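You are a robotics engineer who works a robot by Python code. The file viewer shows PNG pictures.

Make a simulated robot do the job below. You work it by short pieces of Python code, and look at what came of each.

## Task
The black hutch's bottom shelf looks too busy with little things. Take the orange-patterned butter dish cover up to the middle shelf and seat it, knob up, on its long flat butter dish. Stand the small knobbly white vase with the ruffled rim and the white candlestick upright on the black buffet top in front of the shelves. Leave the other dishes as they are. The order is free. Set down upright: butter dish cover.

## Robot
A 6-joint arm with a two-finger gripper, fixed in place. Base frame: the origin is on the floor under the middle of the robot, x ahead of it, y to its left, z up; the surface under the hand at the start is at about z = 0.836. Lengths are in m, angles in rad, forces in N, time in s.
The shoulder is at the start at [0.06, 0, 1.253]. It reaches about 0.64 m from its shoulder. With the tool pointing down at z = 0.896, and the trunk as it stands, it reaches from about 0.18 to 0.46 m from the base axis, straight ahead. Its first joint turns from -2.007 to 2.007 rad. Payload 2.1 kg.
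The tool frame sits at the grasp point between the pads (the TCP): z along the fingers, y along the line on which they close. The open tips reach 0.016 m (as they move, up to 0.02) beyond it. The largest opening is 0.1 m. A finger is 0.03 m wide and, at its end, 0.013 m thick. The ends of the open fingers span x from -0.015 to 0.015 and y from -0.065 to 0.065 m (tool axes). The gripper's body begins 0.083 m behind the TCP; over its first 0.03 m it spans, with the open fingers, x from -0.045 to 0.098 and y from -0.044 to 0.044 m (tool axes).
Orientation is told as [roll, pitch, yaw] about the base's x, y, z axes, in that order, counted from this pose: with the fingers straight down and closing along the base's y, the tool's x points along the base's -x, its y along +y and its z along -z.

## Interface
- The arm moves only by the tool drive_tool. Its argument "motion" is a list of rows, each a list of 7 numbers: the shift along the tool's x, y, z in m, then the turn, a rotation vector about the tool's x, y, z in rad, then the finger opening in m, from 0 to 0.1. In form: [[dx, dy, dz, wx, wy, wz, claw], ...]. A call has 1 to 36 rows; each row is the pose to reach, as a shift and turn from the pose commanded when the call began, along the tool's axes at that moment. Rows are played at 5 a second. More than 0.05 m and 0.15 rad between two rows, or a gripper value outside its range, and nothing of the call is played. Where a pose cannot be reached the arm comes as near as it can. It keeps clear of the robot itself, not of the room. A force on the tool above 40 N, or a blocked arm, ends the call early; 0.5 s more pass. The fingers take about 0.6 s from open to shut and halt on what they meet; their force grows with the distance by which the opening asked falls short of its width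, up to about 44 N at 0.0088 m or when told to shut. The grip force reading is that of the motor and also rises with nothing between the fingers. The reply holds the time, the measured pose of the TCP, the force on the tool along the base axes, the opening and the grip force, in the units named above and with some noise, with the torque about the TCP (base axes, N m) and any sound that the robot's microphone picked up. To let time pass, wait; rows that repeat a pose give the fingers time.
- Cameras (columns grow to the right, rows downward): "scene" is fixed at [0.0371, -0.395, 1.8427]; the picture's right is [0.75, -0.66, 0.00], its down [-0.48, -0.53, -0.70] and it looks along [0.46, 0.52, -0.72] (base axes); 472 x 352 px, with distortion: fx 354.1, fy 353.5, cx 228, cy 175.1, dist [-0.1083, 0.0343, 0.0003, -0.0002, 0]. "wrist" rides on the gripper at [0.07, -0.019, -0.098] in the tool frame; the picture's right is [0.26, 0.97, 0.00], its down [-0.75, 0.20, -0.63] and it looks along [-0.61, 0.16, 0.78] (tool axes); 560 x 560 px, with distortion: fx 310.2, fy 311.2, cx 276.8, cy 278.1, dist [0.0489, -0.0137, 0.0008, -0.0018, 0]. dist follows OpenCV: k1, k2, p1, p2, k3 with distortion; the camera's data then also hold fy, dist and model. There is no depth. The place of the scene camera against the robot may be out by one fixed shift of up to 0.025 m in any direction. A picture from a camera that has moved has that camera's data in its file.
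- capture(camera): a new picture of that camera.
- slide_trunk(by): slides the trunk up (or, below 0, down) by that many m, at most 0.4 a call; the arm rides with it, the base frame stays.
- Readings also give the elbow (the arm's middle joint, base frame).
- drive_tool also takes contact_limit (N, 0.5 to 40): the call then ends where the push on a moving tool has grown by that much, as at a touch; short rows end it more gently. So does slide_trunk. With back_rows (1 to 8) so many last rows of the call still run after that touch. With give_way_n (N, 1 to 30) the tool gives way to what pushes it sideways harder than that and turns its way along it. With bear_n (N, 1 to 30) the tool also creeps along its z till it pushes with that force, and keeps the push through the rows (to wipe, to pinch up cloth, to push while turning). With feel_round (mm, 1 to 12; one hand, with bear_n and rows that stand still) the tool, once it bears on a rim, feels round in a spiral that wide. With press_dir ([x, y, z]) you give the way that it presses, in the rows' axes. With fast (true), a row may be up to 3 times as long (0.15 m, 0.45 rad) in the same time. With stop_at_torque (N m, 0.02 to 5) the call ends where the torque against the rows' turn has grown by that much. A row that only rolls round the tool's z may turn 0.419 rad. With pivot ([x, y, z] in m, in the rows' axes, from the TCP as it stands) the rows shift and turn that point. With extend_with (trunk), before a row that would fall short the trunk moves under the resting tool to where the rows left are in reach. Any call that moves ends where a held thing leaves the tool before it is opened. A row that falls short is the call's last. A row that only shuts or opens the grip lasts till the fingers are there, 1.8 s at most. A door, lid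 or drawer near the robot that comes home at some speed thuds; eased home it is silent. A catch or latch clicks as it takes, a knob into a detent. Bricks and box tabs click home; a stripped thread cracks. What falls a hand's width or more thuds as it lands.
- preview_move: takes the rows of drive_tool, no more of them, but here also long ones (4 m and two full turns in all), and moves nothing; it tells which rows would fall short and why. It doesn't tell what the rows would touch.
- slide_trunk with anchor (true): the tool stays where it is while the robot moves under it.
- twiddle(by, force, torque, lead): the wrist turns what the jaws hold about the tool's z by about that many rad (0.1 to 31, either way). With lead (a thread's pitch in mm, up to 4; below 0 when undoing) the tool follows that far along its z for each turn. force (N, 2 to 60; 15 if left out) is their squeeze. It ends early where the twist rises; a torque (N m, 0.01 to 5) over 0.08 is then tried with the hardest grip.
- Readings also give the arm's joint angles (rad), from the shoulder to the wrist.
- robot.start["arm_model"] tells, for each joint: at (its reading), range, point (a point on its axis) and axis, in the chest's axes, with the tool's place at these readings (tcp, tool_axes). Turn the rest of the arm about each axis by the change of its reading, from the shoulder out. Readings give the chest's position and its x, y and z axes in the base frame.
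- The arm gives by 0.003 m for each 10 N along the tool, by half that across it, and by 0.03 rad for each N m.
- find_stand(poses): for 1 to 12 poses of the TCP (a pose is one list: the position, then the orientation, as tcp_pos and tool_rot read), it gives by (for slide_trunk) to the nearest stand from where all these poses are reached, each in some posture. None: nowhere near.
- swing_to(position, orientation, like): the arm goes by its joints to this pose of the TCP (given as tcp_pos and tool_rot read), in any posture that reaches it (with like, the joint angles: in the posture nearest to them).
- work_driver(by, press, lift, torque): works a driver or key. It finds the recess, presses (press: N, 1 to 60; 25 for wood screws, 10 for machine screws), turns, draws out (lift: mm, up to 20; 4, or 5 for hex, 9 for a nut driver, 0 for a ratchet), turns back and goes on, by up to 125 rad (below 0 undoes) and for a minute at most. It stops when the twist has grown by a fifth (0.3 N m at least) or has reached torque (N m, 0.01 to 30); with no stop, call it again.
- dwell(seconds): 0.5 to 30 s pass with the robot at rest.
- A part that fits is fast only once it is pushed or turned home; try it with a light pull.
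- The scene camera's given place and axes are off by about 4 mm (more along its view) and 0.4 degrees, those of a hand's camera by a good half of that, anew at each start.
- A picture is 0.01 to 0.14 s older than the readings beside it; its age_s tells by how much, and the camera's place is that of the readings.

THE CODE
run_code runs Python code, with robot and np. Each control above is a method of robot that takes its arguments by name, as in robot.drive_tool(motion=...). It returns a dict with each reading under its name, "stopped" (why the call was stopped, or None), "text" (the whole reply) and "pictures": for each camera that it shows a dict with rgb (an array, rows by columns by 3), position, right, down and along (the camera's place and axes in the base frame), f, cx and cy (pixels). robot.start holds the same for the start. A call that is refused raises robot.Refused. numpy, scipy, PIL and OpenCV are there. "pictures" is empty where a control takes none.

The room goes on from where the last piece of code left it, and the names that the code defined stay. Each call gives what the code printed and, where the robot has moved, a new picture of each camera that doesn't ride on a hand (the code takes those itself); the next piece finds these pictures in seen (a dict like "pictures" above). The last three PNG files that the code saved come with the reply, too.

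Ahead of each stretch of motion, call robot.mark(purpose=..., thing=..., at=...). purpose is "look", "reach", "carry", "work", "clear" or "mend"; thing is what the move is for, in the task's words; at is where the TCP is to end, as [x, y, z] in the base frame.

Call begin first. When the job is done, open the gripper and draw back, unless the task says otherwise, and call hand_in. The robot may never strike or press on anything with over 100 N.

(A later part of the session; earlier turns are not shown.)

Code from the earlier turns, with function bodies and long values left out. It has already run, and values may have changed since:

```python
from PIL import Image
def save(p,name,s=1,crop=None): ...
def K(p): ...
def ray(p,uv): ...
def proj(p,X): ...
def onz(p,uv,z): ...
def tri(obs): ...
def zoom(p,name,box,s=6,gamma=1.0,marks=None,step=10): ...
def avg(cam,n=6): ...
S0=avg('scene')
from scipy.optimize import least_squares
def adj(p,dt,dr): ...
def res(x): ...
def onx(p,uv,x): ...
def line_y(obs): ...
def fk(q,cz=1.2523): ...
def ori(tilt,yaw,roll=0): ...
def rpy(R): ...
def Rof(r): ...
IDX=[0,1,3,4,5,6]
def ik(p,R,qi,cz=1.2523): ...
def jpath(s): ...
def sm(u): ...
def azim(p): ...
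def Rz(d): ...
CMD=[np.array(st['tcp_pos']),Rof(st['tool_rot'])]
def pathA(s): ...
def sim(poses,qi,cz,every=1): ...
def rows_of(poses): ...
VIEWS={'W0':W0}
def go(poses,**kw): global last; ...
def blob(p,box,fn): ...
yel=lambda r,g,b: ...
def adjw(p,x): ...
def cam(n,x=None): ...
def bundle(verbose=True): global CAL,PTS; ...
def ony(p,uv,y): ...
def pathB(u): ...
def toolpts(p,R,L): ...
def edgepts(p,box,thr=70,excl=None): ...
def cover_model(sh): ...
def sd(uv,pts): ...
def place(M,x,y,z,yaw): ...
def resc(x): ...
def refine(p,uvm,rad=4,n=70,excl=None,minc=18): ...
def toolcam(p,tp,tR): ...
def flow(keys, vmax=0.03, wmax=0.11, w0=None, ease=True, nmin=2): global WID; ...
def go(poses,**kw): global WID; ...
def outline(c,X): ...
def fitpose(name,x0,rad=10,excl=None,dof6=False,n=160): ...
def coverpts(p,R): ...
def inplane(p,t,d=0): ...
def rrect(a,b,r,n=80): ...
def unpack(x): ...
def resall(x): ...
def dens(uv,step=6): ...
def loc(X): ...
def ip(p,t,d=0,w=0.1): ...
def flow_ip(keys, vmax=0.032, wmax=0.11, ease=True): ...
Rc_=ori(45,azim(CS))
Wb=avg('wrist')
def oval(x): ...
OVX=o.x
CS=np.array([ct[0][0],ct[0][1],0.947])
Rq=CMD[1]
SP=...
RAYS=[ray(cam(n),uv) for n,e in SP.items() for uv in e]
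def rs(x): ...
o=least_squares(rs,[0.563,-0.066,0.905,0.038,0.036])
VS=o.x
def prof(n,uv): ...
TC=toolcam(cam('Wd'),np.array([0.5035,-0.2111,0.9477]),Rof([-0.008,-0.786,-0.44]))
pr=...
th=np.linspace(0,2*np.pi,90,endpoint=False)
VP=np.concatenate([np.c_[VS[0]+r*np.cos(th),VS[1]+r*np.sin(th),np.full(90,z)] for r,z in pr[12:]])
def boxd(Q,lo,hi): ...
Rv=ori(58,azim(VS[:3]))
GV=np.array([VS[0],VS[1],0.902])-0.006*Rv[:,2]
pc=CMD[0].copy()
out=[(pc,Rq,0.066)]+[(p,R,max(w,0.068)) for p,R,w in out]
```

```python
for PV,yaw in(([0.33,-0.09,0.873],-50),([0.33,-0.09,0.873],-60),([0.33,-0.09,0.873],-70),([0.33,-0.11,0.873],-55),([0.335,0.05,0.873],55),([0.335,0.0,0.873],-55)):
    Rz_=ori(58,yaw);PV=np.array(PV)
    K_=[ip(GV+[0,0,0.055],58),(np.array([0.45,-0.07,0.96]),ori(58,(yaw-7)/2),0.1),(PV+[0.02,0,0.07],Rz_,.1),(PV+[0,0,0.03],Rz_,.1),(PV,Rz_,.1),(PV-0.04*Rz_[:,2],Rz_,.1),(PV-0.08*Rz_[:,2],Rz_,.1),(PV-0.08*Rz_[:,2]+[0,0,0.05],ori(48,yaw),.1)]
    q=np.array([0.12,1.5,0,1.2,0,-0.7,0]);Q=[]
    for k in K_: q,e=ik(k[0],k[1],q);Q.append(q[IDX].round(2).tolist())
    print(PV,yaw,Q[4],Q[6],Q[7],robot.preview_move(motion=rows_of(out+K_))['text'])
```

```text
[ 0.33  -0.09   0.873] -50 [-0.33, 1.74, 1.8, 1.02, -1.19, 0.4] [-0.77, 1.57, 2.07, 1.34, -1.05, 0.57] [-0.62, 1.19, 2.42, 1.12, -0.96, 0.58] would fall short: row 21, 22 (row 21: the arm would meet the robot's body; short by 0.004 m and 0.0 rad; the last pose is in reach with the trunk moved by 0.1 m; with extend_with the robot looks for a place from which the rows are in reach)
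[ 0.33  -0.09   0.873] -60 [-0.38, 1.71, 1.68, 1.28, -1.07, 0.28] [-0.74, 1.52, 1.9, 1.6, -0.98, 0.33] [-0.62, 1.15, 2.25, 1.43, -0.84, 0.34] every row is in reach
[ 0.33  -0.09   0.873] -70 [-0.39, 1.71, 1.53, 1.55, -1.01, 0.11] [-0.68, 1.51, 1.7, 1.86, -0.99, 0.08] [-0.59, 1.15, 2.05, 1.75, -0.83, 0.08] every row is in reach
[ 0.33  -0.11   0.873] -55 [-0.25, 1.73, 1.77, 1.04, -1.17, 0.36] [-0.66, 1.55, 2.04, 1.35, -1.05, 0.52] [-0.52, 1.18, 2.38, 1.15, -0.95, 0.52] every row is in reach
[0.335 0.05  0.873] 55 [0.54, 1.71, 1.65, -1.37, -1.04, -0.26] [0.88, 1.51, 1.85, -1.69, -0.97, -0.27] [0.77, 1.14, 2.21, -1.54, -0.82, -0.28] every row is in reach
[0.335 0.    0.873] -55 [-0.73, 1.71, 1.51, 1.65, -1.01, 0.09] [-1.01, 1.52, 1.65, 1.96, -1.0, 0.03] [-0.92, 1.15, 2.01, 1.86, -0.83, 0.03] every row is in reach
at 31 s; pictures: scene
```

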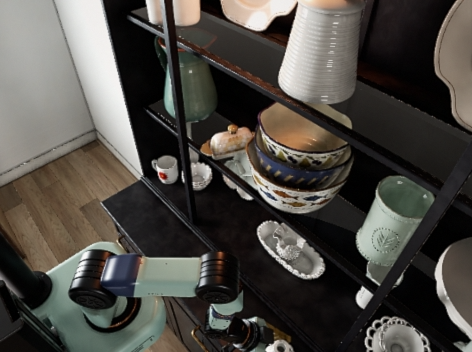

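```python
robot.mark(purpose='clear',thing='white candlestick',at=out[4][0].tolist())
go(out[:5])
robot.mark(purpose='reach',thing='small knobbly white vase',at=GV.tolist())
go(out[5:])
Wg=avg('wrist');VIEWS['Wg']=Wg;Sg=avg('scene')
u=np.random.RandomState(0).randn(3000,3);u/=np.linalg.norm(u,axis=1)[:,None]
SPH=VS[:3]+u*[VS[3],VS[3],VS[4]]
zoom(Wg,'a.png',(0,0,560,560),2,0.8,step=20,marks=dens(outline(cam('Wg'),SPH),8))
zoom(Sg,'b.png',(190,200,350,352),6,0.8)
```

```text
time_s: 33.3
tcp_pos: [0.3102, -0.1924, 0.9868]
tool_rot: [-0.003, -0.783, -0.652]
wrist_force: [0.6, 0.9, -0.3]
ft_torque: [0.0, 0.01, 0.02]
width: 0.0819
grasp_force: 0.2
joint angles: [0.66, 1.016, 0.0, 2.475, -0.003, -1.131, -0.003]
elbow: [0.2214, -0.1233, 1.3421]
joints allow a turn about the tool's z of: [2.967, -2.967]
trunk travel left (down, up): [-0.888, 0.102]
chest position: [-0.0005, -0.001, 1.2529]
chest axes: [[1.0, 0.0, 0.0], [0.0, 1.0, 0.0001], [0.0, -0.0001, 1.0]]
stopped None err [-0.0026 -0.0005 -0.0001] [ 0.     0.004 -0.005]
time_s: 35.5
tcp_pos: [0.4782, -0.0507, 0.9552]
tool_rot: [0.0, -1.009, -0.125]
wrist_force: [-0.3, 1.1, -0.9]
ft_torque: [-0.02, 0.0, -0.02]
width: 0.0992
grasp_force: 0.1
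joint angles: [0.127, 1.333, 0.0, 1.873, -0.005, -1.075, 0.0]
elbow: [0.2795, -0.0299, 1.272]
joints allow a turn about the tool's z of: [2.967, -2.967]
trunk travel left (down, up): [-0.888, 0.102]
chest position: [-0.0002, -0.0007, 1.2529]
chest axes: [[1.0, 0.0, -0.0003], [0.0, 1.0, -0.0001], [0.0003, 0.0001, 1.0]]
stopped None err [-0.0037  0.002  -0.0003] [ 0.     0.003 -0.001]
at 35 s; pictures: scene, a.png, b.png
```

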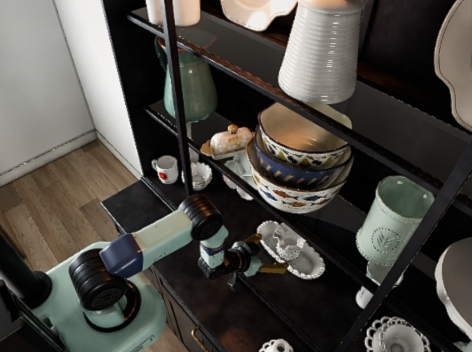

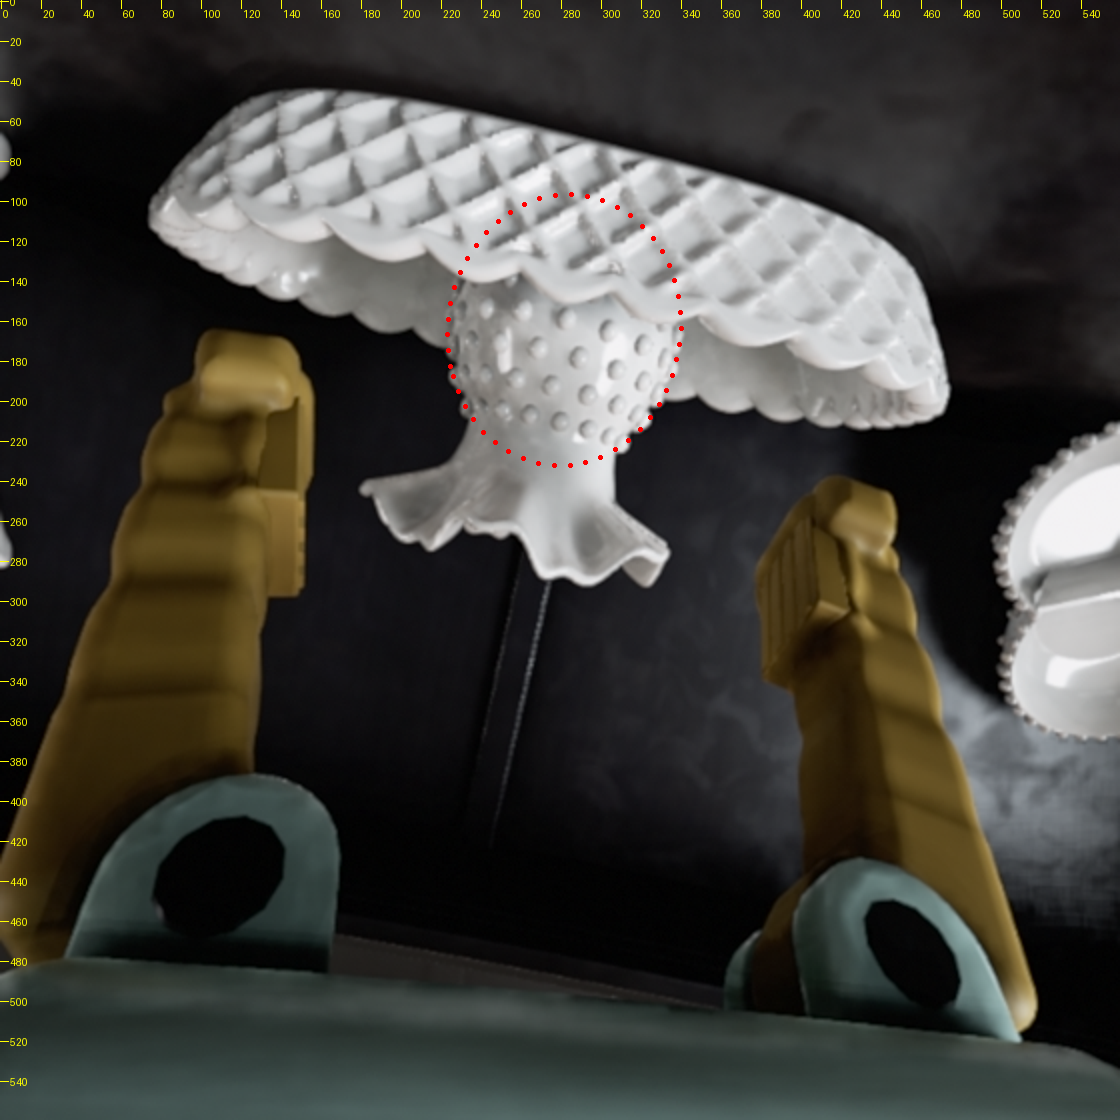

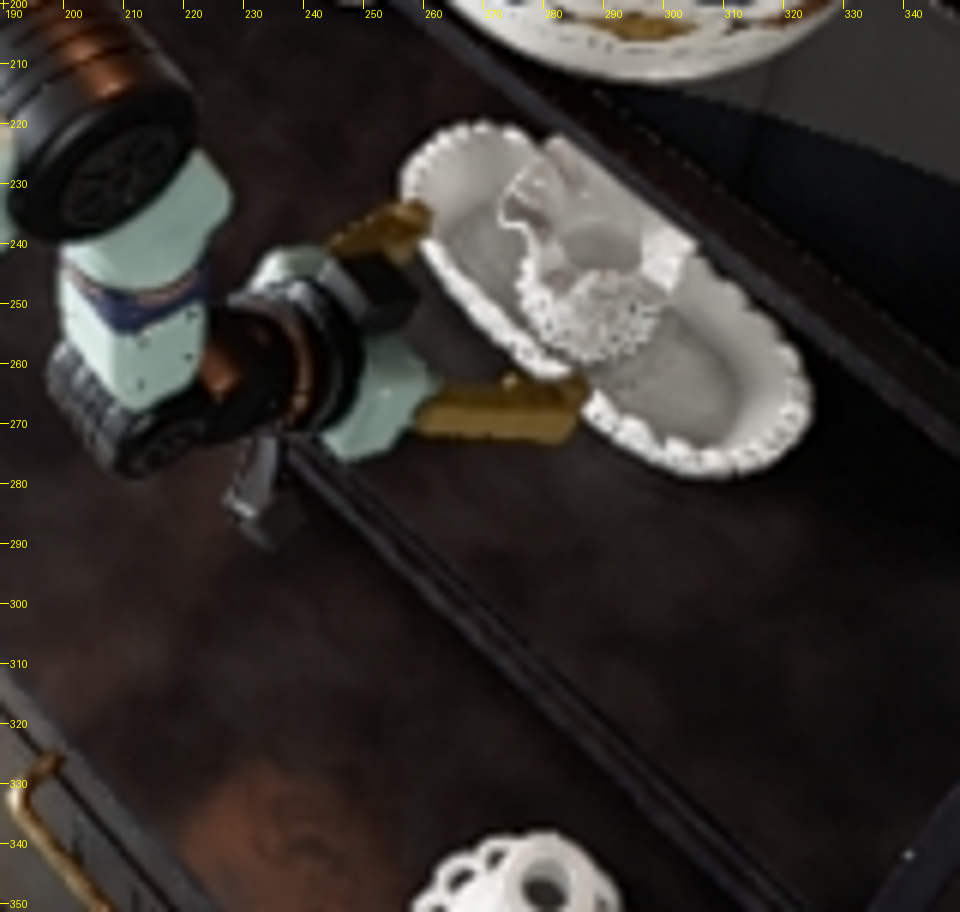

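```python
tpg=Wg['position']-Rv@np.array([0.070,-0.019,-0.098]);print(tpg-CMD[0], (Wb['position']-Rc_@np.array([0.070,-0.019,-0.098]))-(CS-0.06*Rc_[:,2]))
CMD[0]=CMD[0]+np.array([-0.003,0.001,0])
P_=[(GV-d*Rv[:,2],Rv,w) for d,w in[(0.083,0.1),(0.063,0.1),(0.043,0.1),(0.025,0.1),(0.011,0.098),(0.003,0.096),(0,0.095),(0,0.065)]]
go(P_)
Wh=avg('wrist',3);VIEWS['Wh']=Wh;Sh=avg('scene',3)
zoom(Wh,'a.png',(0,0,560,560),2,0.8,step=20,marks=dens(outline(cam('Wh'),SPH),8))
zoom(Sh,'b.png',(220,200,340,300),8,0.8)
```

```text
[-0.0026 -0.0013 -0.001 ] [-0.0006 -0.0028 -0.0003]
time_s: 38.4
tcp_pos: [0.5623, -0.0653, 0.906]
tool_rot: [-0.001, -1.012, -0.124]
wrist_force: [-0.1, -0.5, 0.3]
ft_torque: [-0.05, 0.01, -0.01]
width: 0.0689
grasp_force: 17.0
joint angles: [0.133, 1.698, 0.0, 1.035, -0.012, -0.602, 0.005]
elbow: [0.2709, -0.0287, 1.1942]
joints allow a turn about the tool's z of: [2.967, -2.967]
trunk travel left (down, up): [-0.888, 0.102]
chest position: [0.001, 0.0003, 1.2517]
chest axes: [[1.0, 0.0001, 0.0], [-0.0001, 1.0, -0.0003], [0.0, 0.0003, 1.0]]
stopped None err [ 0.0005 -0.0026  0.0008] [-0.     0.    -0.001]
at 38 s; pictures: scene, a.png, b.png
```

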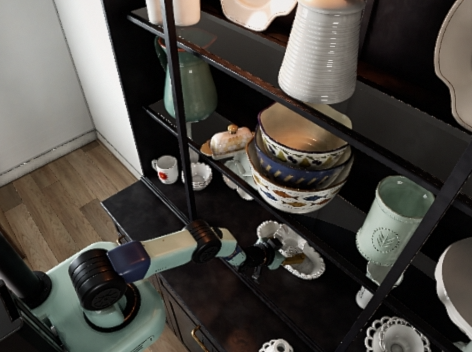

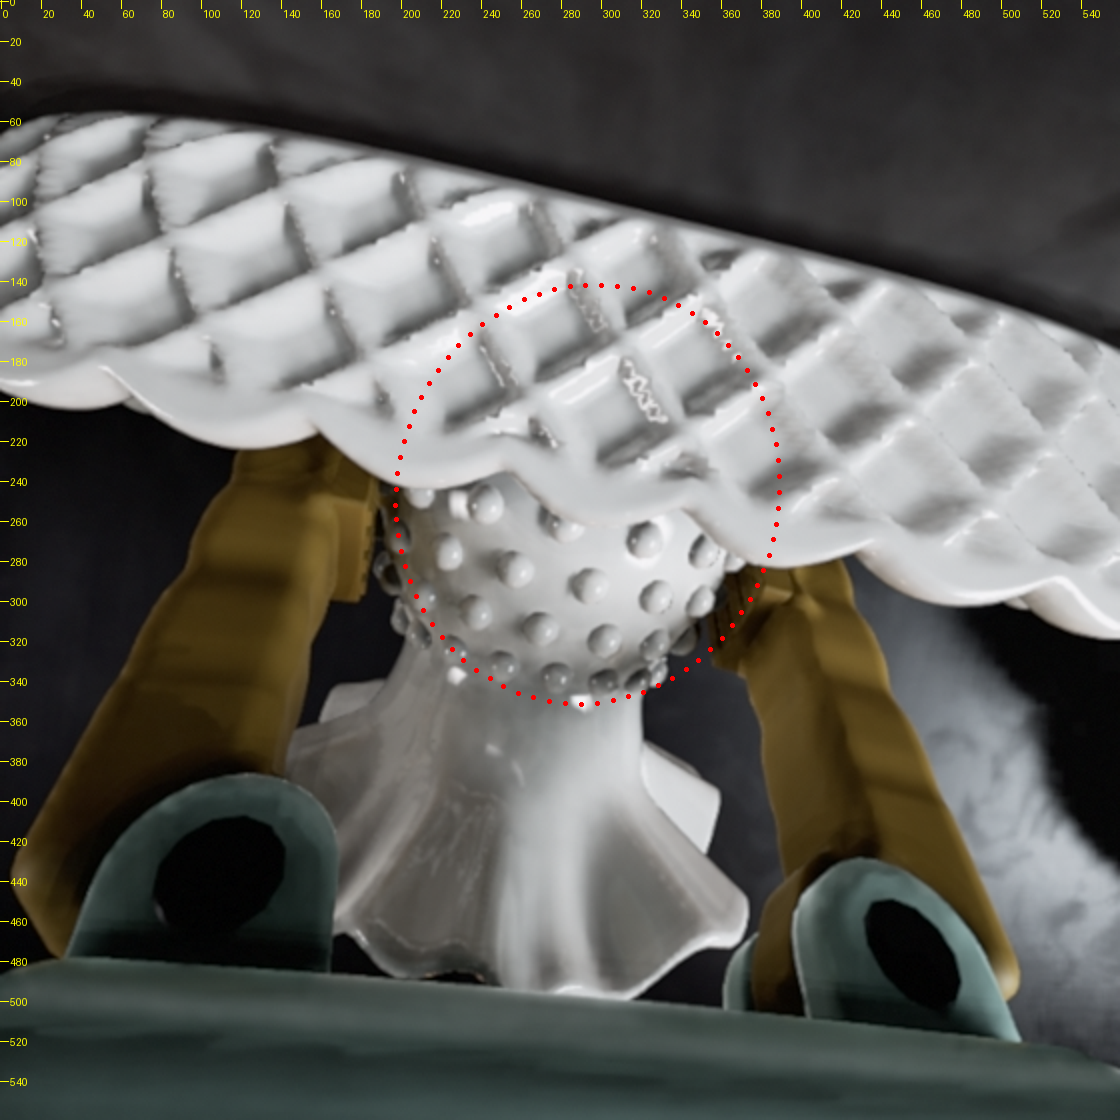

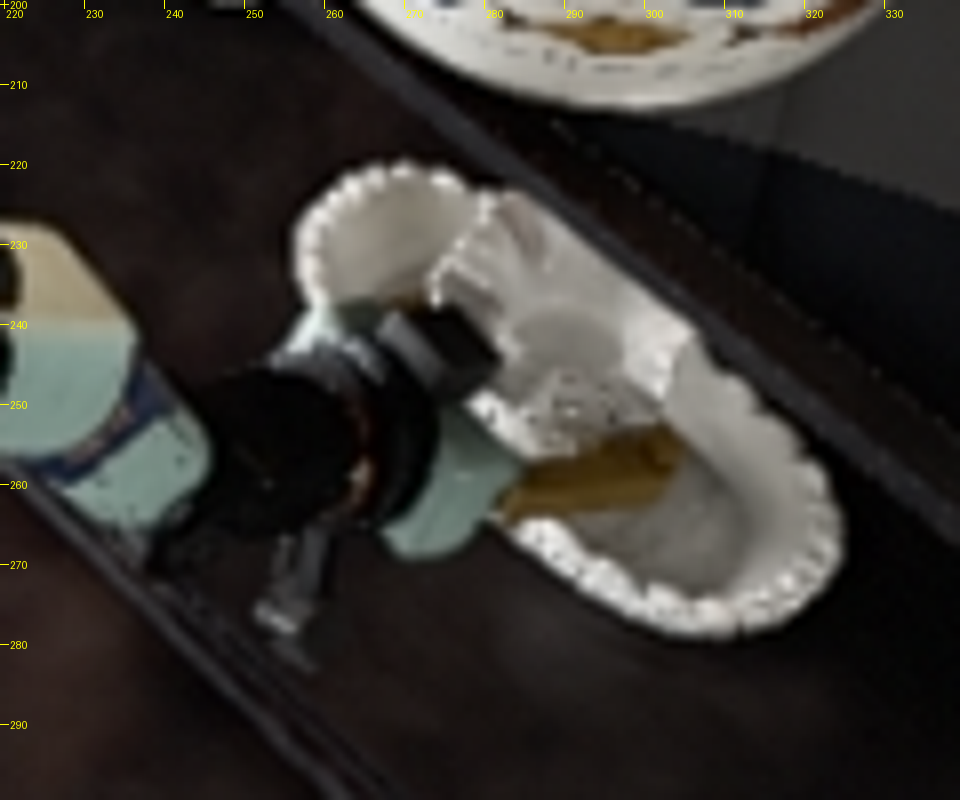

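```python
PV=np.array([0.328,-0.10,0.877]);Rw=ori(58,-60)
robot.mark(purpose='carry',thing='small knobbly white vase',at=PV.tolist())
WID=0.062
P_=[(CMD[0].copy(),Rv,WID)]+flow([(GV+[0,0,0.035],Rv,WID),(GV+[-0.012,0,0.06],ori(58,-9),WID),(np.array([0.47,-0.073,0.965]),ori(58,-25),WID),(np.array([0.38,-0.092,0.945]),ori(58,-50),WID),(PV+[0.006,0.001,0.04],ori(58,-59),WID),(PV+[0,0,0.014],Rw,WID)],vmax=0.023,wmax=0.085)
sim(P_,np.array(last['joint angles']),1.2523)
t=robot.preview_move(motion=rows_of(P_+[(PV-[0,0,0.012],Rw,WID)]))['text'];print(t)
if t.startswith('every'):
    go(P_)
    Wi=avg('wrist',3);VIEWS['Wi']=Wi;Si=avg('scene',3)
    tpi=np.array(last['tcp_pos']);ax=tpi+0.006*Rw[:,2]
    zoom(Wi,'a.png',(0,0,560,560),2,0.7,step=20,marks=proj(cam('Wi'),[ax+[0,0,0.01*i] for i in range(-5,8)]))
    zoom(Si,'b.png',(170,200,350,352),6,0.7)
```

```text
0 [ 0.562 -0.063  0.905] [  0. -58.  -7.] [ 0.12  1.7   1.03  0.   -0.61 -0.  ] 0.0 wr [ 0.378 -0.04   1.021] cam [ 0.44  -0.067  0.898]
1 [ 0.562 -0.063  0.918] [  0. -58.  -7.] [ 0.12  1.63  1.13  0.   -0.63 -0.  ] 0.0 wr [ 0.378 -0.04   1.034] cam [ 0.44  -0.067  0.911]
2 [ 0.562 -0.063  0.941] [ -0. -58.  -7.] [ 0.12  1.52  1.26  0.   -0.64 -0.  ] 0.0 wr [ 0.378 -0.04   1.056] cam [ 0.44  -0.067  0.933]
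3 [ 0.552 -0.063  0.964] [  0. -58.  -9.] [ 0.11  1.39  1.44  0.05 -0.7  -0.02] 0.0 wr [ 0.369 -0.035  1.08 ] cam [ 0.431 -0.064  0.957]
4 [ 0.536 -0.064  0.965] [  0. -58. -11.] [ 0.09  1.35  1.56  0.13 -0.78 -0.04] 0.0 wr [ 0.354 -0.027  1.081] cam [ 0.414 -0.058  0.958]
5 [ 0.512 -0.067  0.965] [ -0. -58. -16.] [ 0.05  1.32  1.7   0.25 -0.89 -0.04] 0.0 wr [ 0.334 -0.015  1.081] cam [ 0.391 -0.052  0.958]
6 [ 0.486 -0.07   0.965] [  0. -58. -21.] [ 0.01  1.3   1.82  0.37 -0.99 -0.01] 0.0 wr [ 0.314 -0.003  1.081] cam [ 0.367 -0.044  0.958]
7 [ 0.465 -0.074  0.965] [  0. -58. -26.] [-0.04  1.29  1.9   0.48 -1.06  0.03] 0.0 wr [0.298 0.008 1.081] cam [ 0.348 -0.038  0.957]
8 [ 0.446 -0.077  0.963] [  0. -58. -31.] [-0.08  1.29  1.95  0.6  -1.09  0.06] 0.0 wr [0.288 0.019 1.079] cam [ 0.334 -0.031  0.956]
9 [ 0.429 -0.081  0.96 ] [ -0. -58. -36.] [-0.13  1.31  1.97  0.71 -1.11  0.1 ] 0.0 wr [0.28  0.028 1.076] cam [ 0.321 -0.026  0.953]
10 [ 0.413 -0.085  0.956] [  0. -58. -41.] [-0.17  1.33  1.97  0.83 -1.12  0.14] 0.0 wr [0.273 0.037 1.072] cam [ 0.31  -0.02   0.948]
11 [ 0.396 -0.089  0.95 ] [  0. -58. -46.] [-0.21  1.35  1.97  0.93 -1.12  0.18] 0.0 wr [0.267 0.045 1.066] cam [ 0.299 -0.016  0.943]
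12 [ 0.378 -0.092  0.944] [  0. -58. -50.] [-0.25  1.38  1.97  1.02 -1.12  0.22] 0.0 wr [0.26  0.051 1.06 ] cam [ 0.287 -0.012  0.937]
13 [ 0.356 -0.096  0.935] [  0. -58. -55.] [-0.29  1.43  1.97  1.11 -1.11  0.28] 0.0 wr [0.249 0.056 1.051] cam [ 0.271 -0.008  0.928]
14 [ 0.337 -0.099  0.921] [  0. -58. -58.] [-0.32  1.49  1.94  1.18 -1.1   0.33] 0.0 wr [0.24  0.06  1.037] cam [ 0.258 -0.006  0.914]
15 [ 0.329 -0.1    0.902] [  0. -58. -60.] [-0.33  1.58  1.86  1.21 -1.1   0.34] 0.0 wr [0.236 0.061 1.018] cam [ 0.252 -0.005  0.895]
16 [ 0.328 -0.1    0.891] [  0. -58. -60.] [-0.33  1.63  1.81  1.22 -1.09  0.33] 0.0 wr [0.235 0.061 1.007] cam [ 0.251 -0.005  0.884]
every row is in reach
time_s: 42.2
tcp_pos: [0.3284, -0.1035, 0.8902]
tool_rot: [-0.005, -1.014, -1.039]
wrist_force: [0.5, 0.2, -1.8]
ft_torque: [0.03, 0.01, 0.02]
width: 0.0689
grasp_force: 25.5
joint angles: [-0.326, 1.639, 0.0, 1.808, 1.203, -1.1, 0.335]
elbow: [0.2634, 0.0708, 1.2073]
joints allow a turn about the tool's z of: [2.618, -3.316]
trunk travel left (down, up): [-0.888, 0.102]
chest position: [0.0014, -0.0001, 1.2517]
chest axes: [[1.0, 0.0, -0.0003], [0.0, 1.0, 0.0001], [0.0003, -0.0001, 1.0]]
stopped None err [ 0.0004 -0.0035 -0.0008] [-0.003  0.001  0.004]
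at 42 s; pictures: scene, a.png, b.png
```

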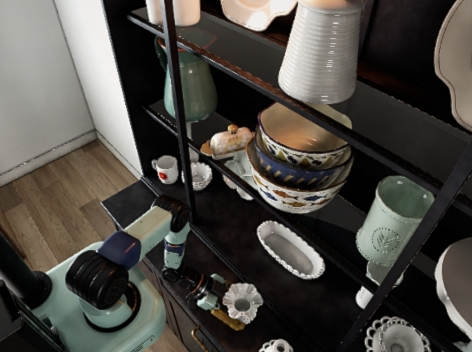

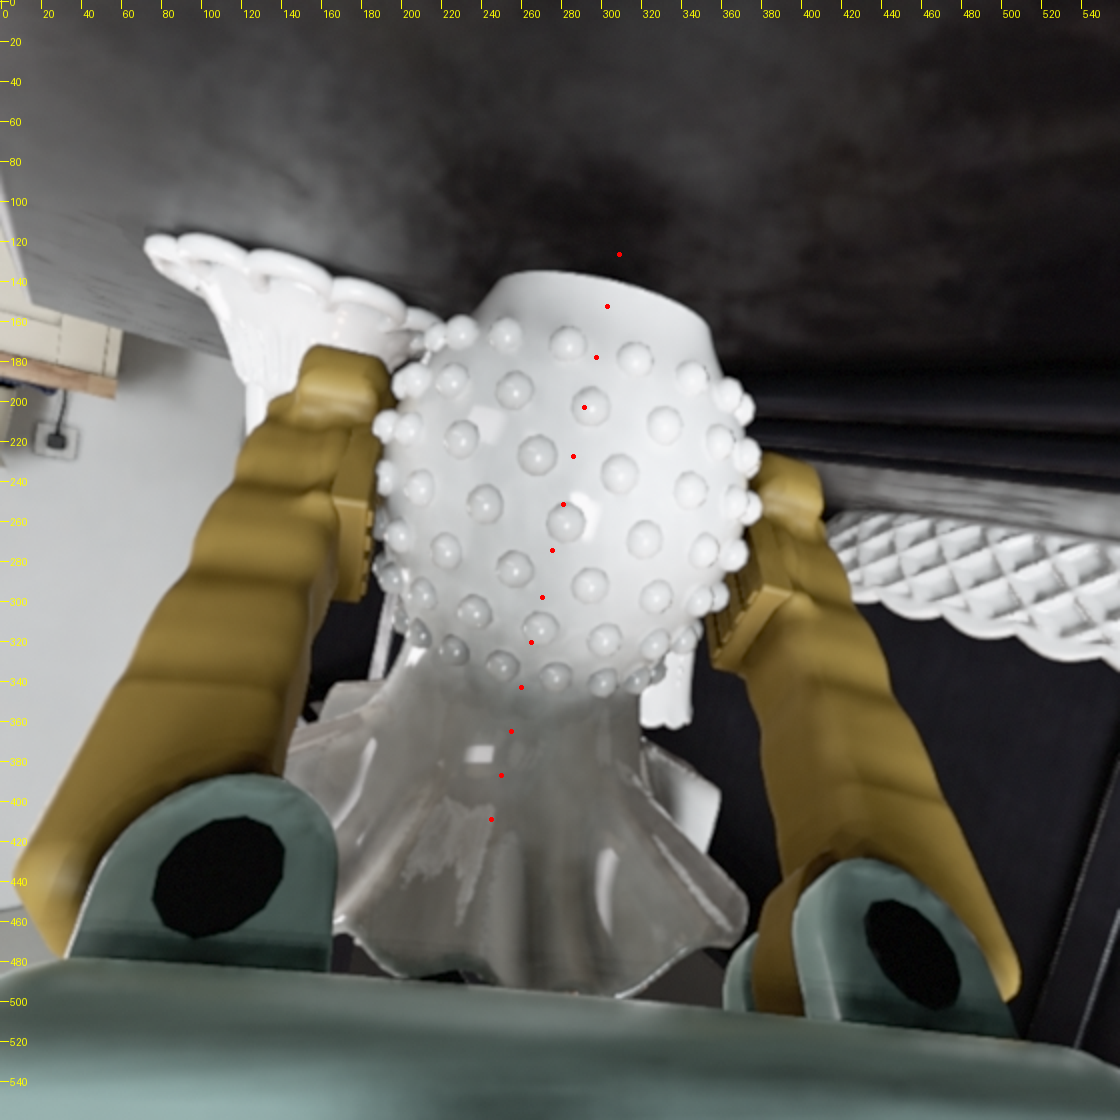

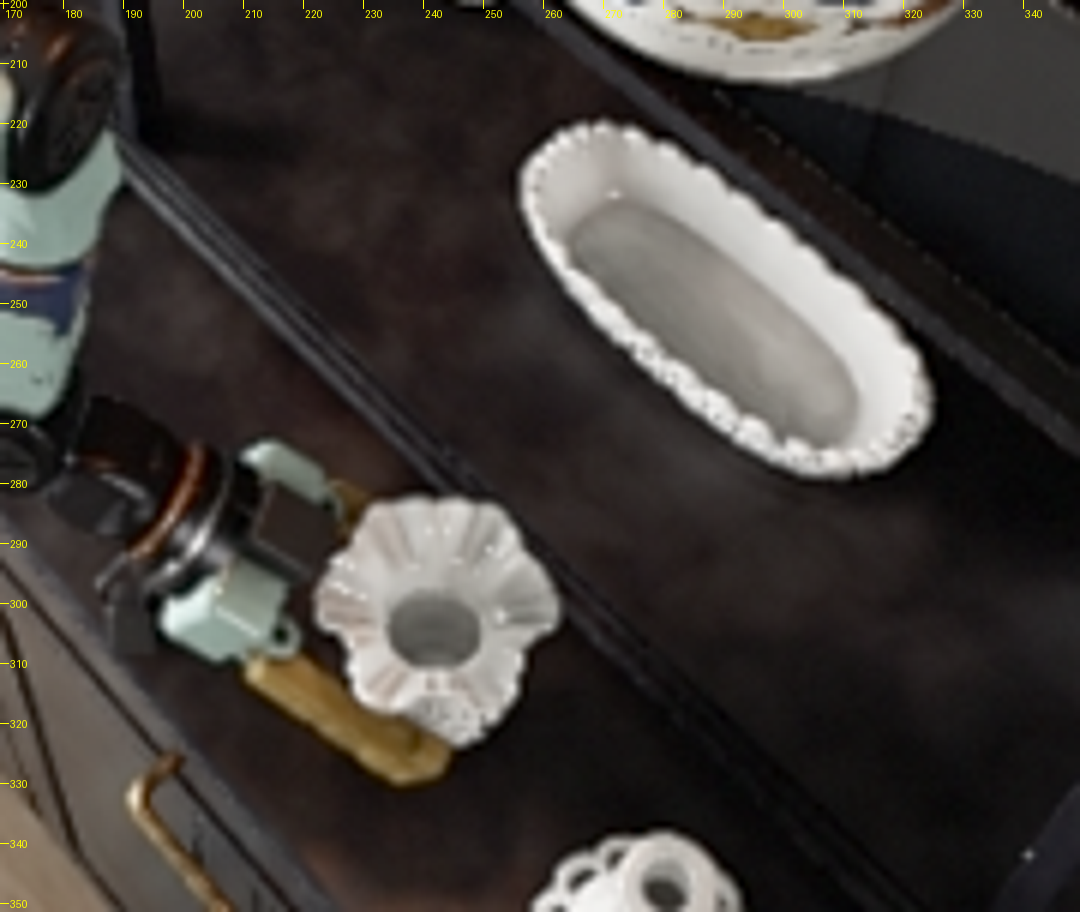

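```python
go([(PV+[0,0,dz],Rw,WID) for dz in(0.009,0.005,0.002,0,-0.002,-0.004,-0.006,-0.008)],contact_limit=3)
Wj=avg('wrist',3)
zoom(Wj,'a.png',(0,0,560,560),2,0.7,step=20)
```

```text
time_s: 44.0
tcp_pos: [0.3284, -0.101, 0.8764]
tool_rot: [-0.001, -1.013, -1.04]
wrist_force: [0.3, -0.9, -0.5]
ft_torque: [0.0, -0.03, 0.03]
width: 0.0689
grasp_force: 25.4
joint angles: [-0.328, 1.7, 0.0, 1.728, 1.215, -1.091, 0.314]
elbow: [0.2627, 0.066, 1.1944]
joints allow a turn about the tool's z of: [2.618, -3.316]
trunk travel left (down, up): [-0.888, 0.102]
chest position: [0.0007, 0.0002, 1.2517]
chest axes: [[1.0, -0.0001, 0.0002], [0.0001, 1.0, -0.0001], [-0.0002, 0.0001, 1.0]]
stopped in row 6: the force on the tool changed by as much as was asked; the commanded pose now lies on the row's line, as far along as the tool got
stopped stopped in row 6: the force on the tool changed by as much as was asked; the commanded pose now lies on the row's line, as far along as the tool got err [ 0.0004 -0.001   0.0074] [-0.001  0.     0.006]
at 44 s; pictures: scene, a.png
```

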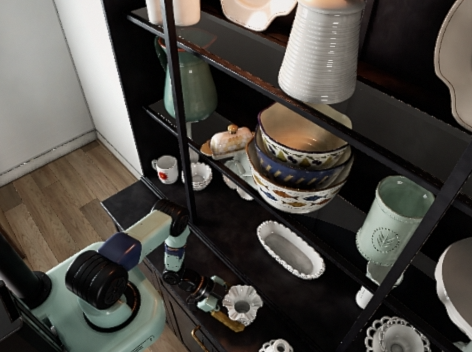

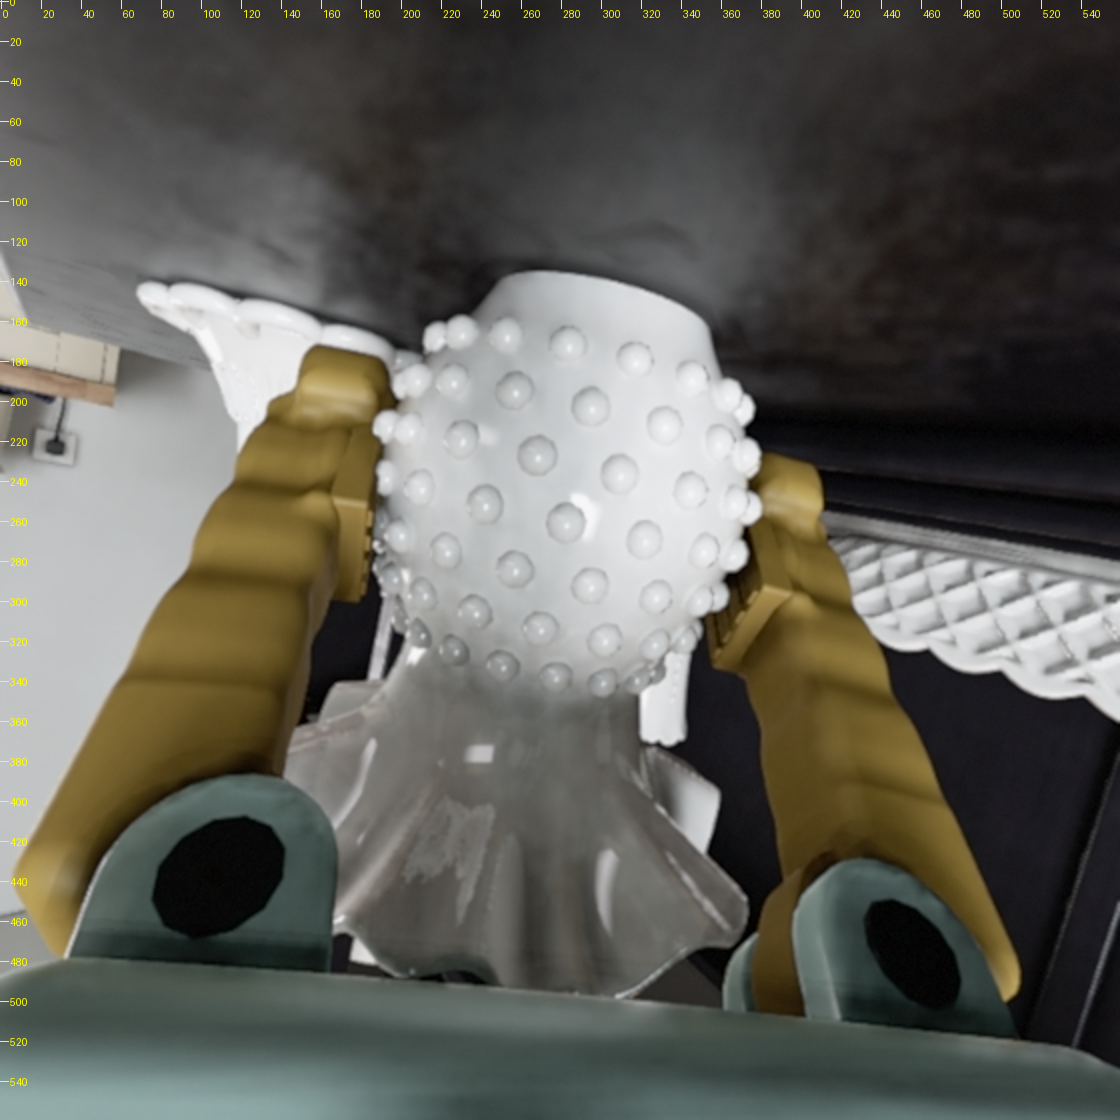

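```python
pv=CMD[0].copy();CMD[1]=Rw;WID=0.1
END=np.array([0.295,0.0,0.995])
P_=[(pv,Rw,0.1)]+flow([(pv-0.04*Rw[:,2],Rw,0.1),(pv-0.078*Rw[:,2],Rw,0.1),(np.array([0.292,-0.018,0.955]),ori(50,-60),0.1),(END,ori(40,-58),0.1)],vmax=0.025,wmax=0.09)
sim(P_,np.array(last['joint angles']),1.2523)
t=robot.preview_move(motion=rows_of(P_))['text'];print(t)
if t.startswith('every'):
    robot.mark(purpose='clear',thing='small knobbly white vase',at=END.tolist())
    go(P_)
    Wk=avg('wrist',3);Sk=avg('scene')
    zoom(Wk,'a.png',(0,0,560,560),2,0.7,step=20)
    zoom(Sk,'b.png',(0,0,472,352),3,0.7,step=20)
    d=np.abs(Sk['rgb']-S0['rgb']).max(2)
    Image.fromarray(np.clip(d*2,0,255).astype(np.uint8)).resize((1416,1056)).save('c.png')
```

```text
0 [ 0.328 -0.101  0.876] [  0. -58. -60.] [-0.33  1.7   1.72  1.22 -1.09  0.31] 0.0 wr [0.236 0.06  0.992] cam [ 0.252 -0.006  0.869]
1 [ 0.323 -0.091  0.884] [  0. -58. -60.] [-0.39  1.67  1.77  1.27 -1.08  0.34] 0.0 wr [0.23 0.07 1.  ] cam [0.246 0.004 0.876]
2 [ 0.312 -0.073  0.897] [  0. -58. -60.] [-0.5   1.61  1.85  1.36 -1.05  0.37] 0.0 wr [0.219 0.088 1.013] cam [0.236 0.022 0.889]
3 [ 0.3   -0.054  0.909] [  0. -58. -60.] [-0.63  1.56  1.92  1.47 -1.01  0.39] 0.0 wr [0.207 0.106 1.025] cam [0.224 0.04  0.902]
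4 [ 0.294 -0.038  0.925] [  0. -57. -60.] [-0.71  1.47  1.98  1.55 -0.98  0.37] 0.0 wr [0.202 0.122 1.043] cam [0.218 0.057 0.918]
5 [ 0.292 -0.023  0.946] [  0. -52. -60.] [-0.72  1.3   2.11  1.55 -0.89  0.35] 0.0 wr [0.206 0.127 1.079] cam [0.216 0.071 0.95 ]
6 [ 0.292 -0.012  0.966] [ -0. -47. -60.] [-0.7   1.13  2.22  1.55 -0.81  0.29] 0.0 wr [0.211 0.127 1.114] cam [0.216 0.082 0.981]
7 [ 0.294 -0.003  0.986] [ -0. -42. -59.] [-0.66  0.97  2.31  1.54 -0.73  0.2 ] 0.0 wr [0.217 0.123 1.148] cam [0.216 0.088 1.011]
8 [ 0.295 -0.     0.995] [  0. -40. -58.] [-0.64  0.89  2.34  1.54 -0.7   0.14] 0.0 wr [0.221 0.119 1.163] cam [0.217 0.089 1.025]
every row is in reach
time_s: 46.7
tcp_pos: [0.2964, -0.0003, 0.9951]
tool_rot: [0.003, -0.698, -1.011]
wrist_force: [0.4, 0.2, 1.0]
ft_torque: [-0.01, -0.01, -0.05]
width: 0.0999
grasp_force: 0.1
joint angles: [-0.637, 0.894, 0.0, 2.347, 1.524, -0.698, 0.159]
elbow: [0.2144, 0.1114, 1.3628]
joints allow a turn about the tool's z of: [2.793, -3.142]
trunk travel left (down, up): [-0.888, 0.102]
chest position: [0.0011, 0.0002, 1.2517]
chest axes: [[1.0, 0.0, -0.0001], [0.0, 1.0, -0.0002], [0.0001, 0.0002, 1.0]]
stopped None err [ 0.0014 -0.0003  0.0001] [ 0.001 -0.002  0.003]
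at 47 s; pictures: scene, a.png, b.png, c.png
```

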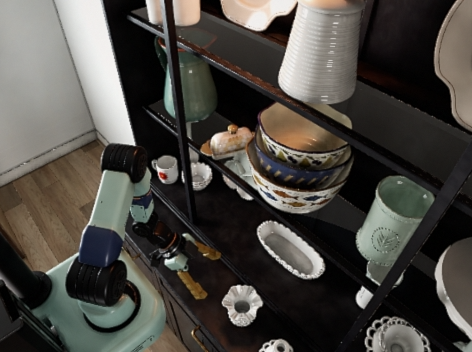

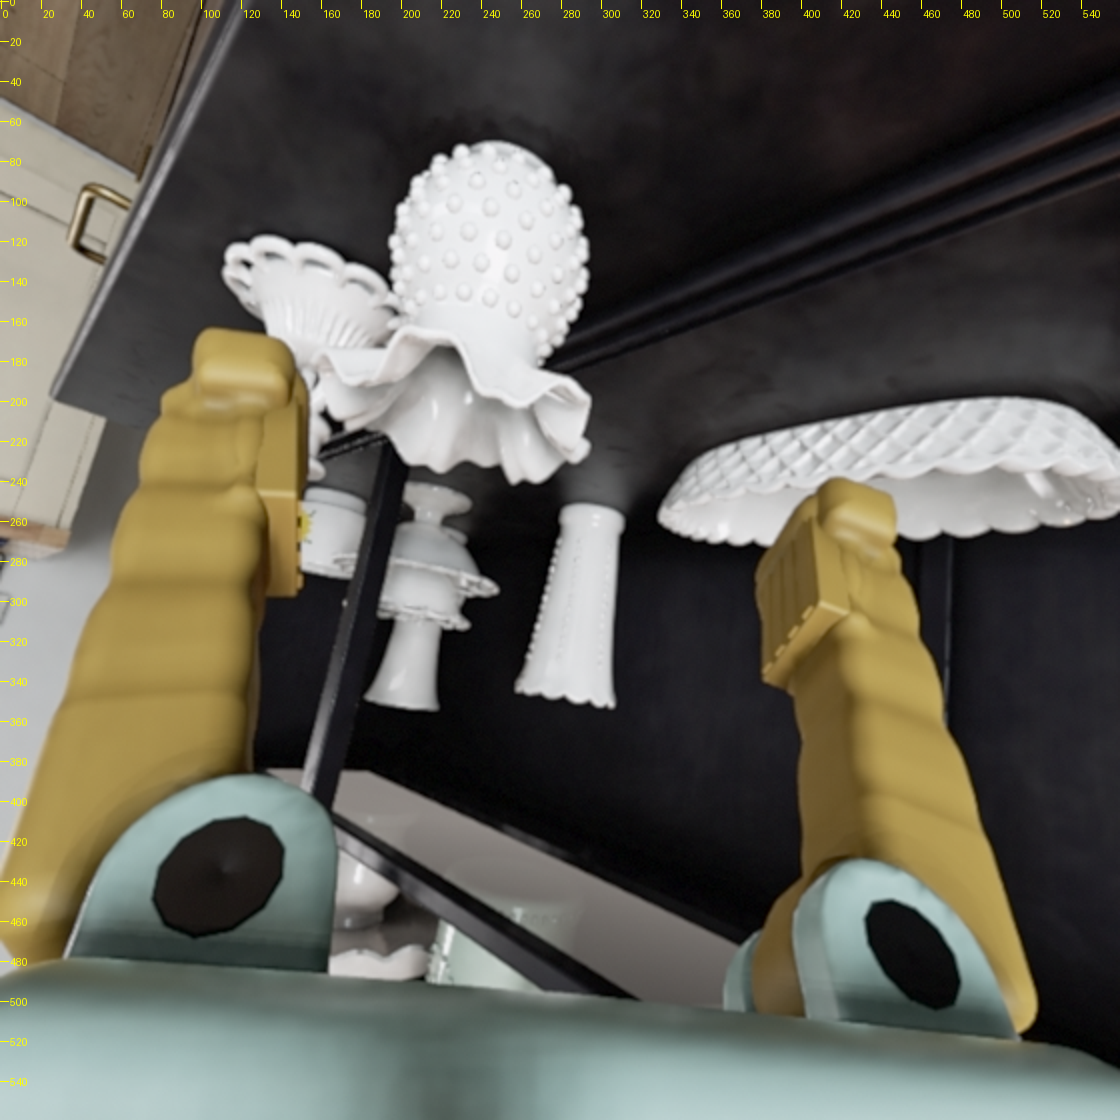

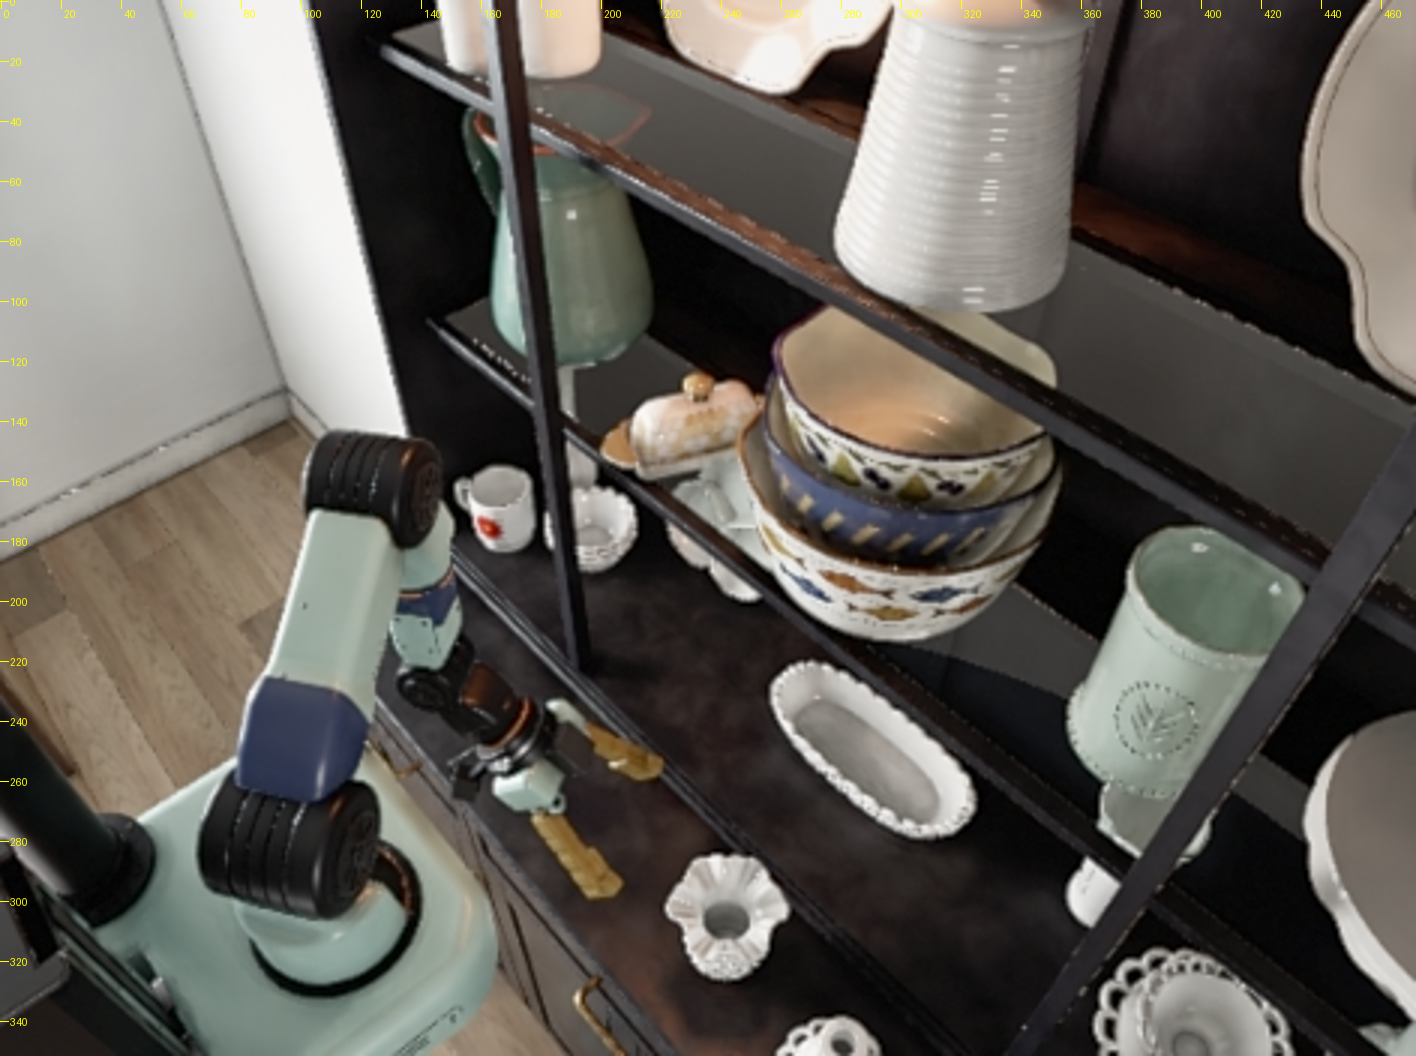

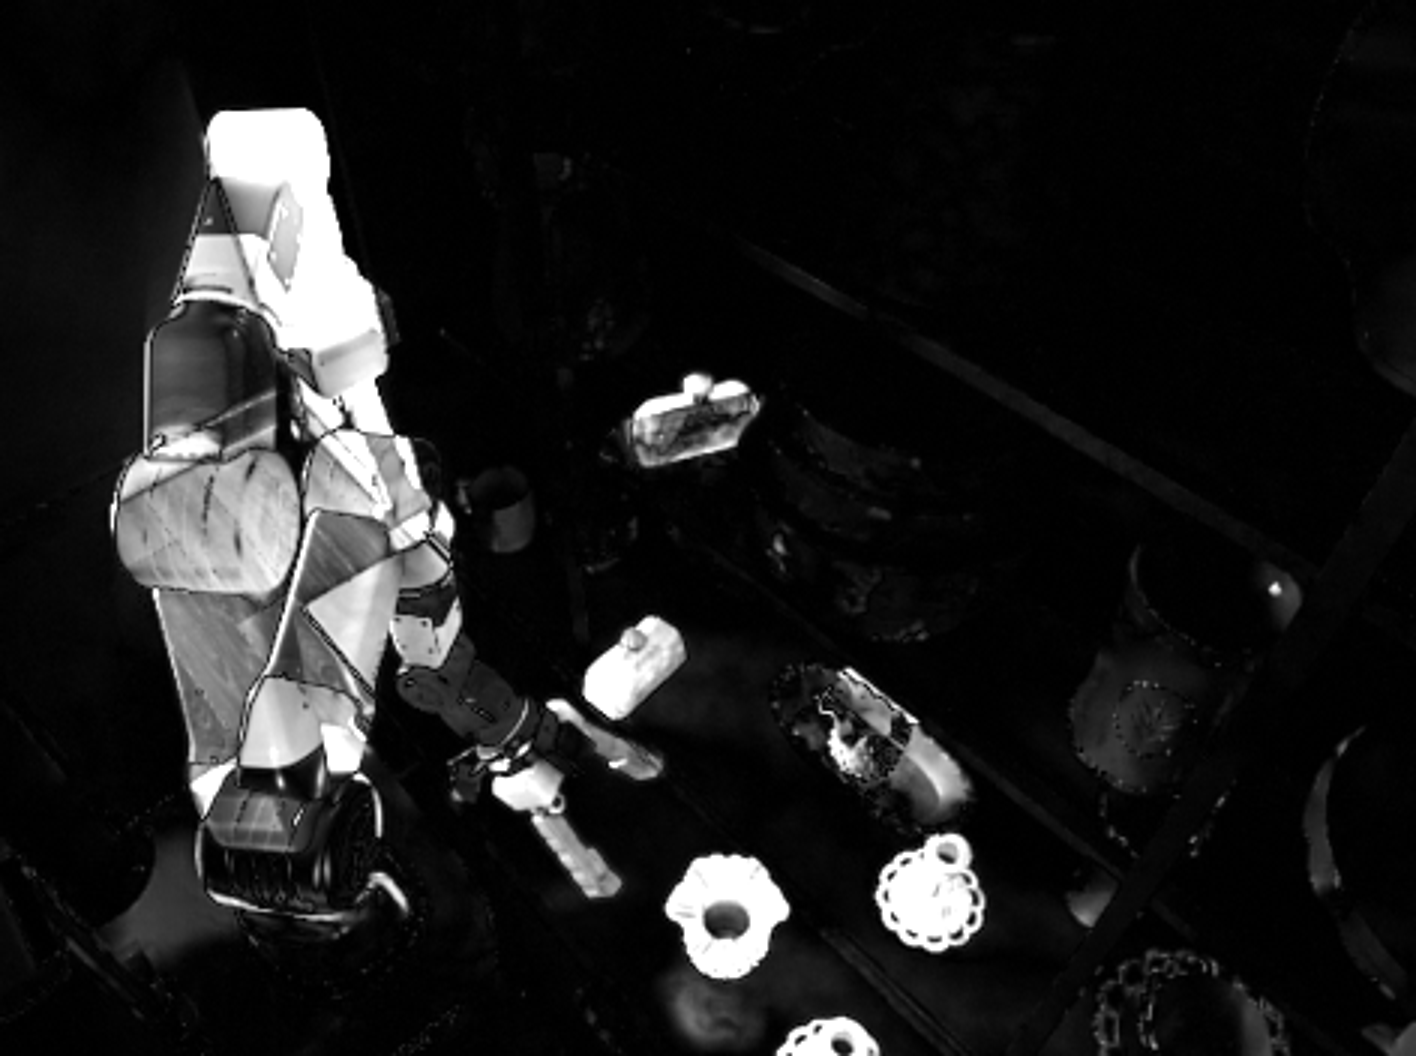

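Request:
hand_in()

```text
Handed in.
```

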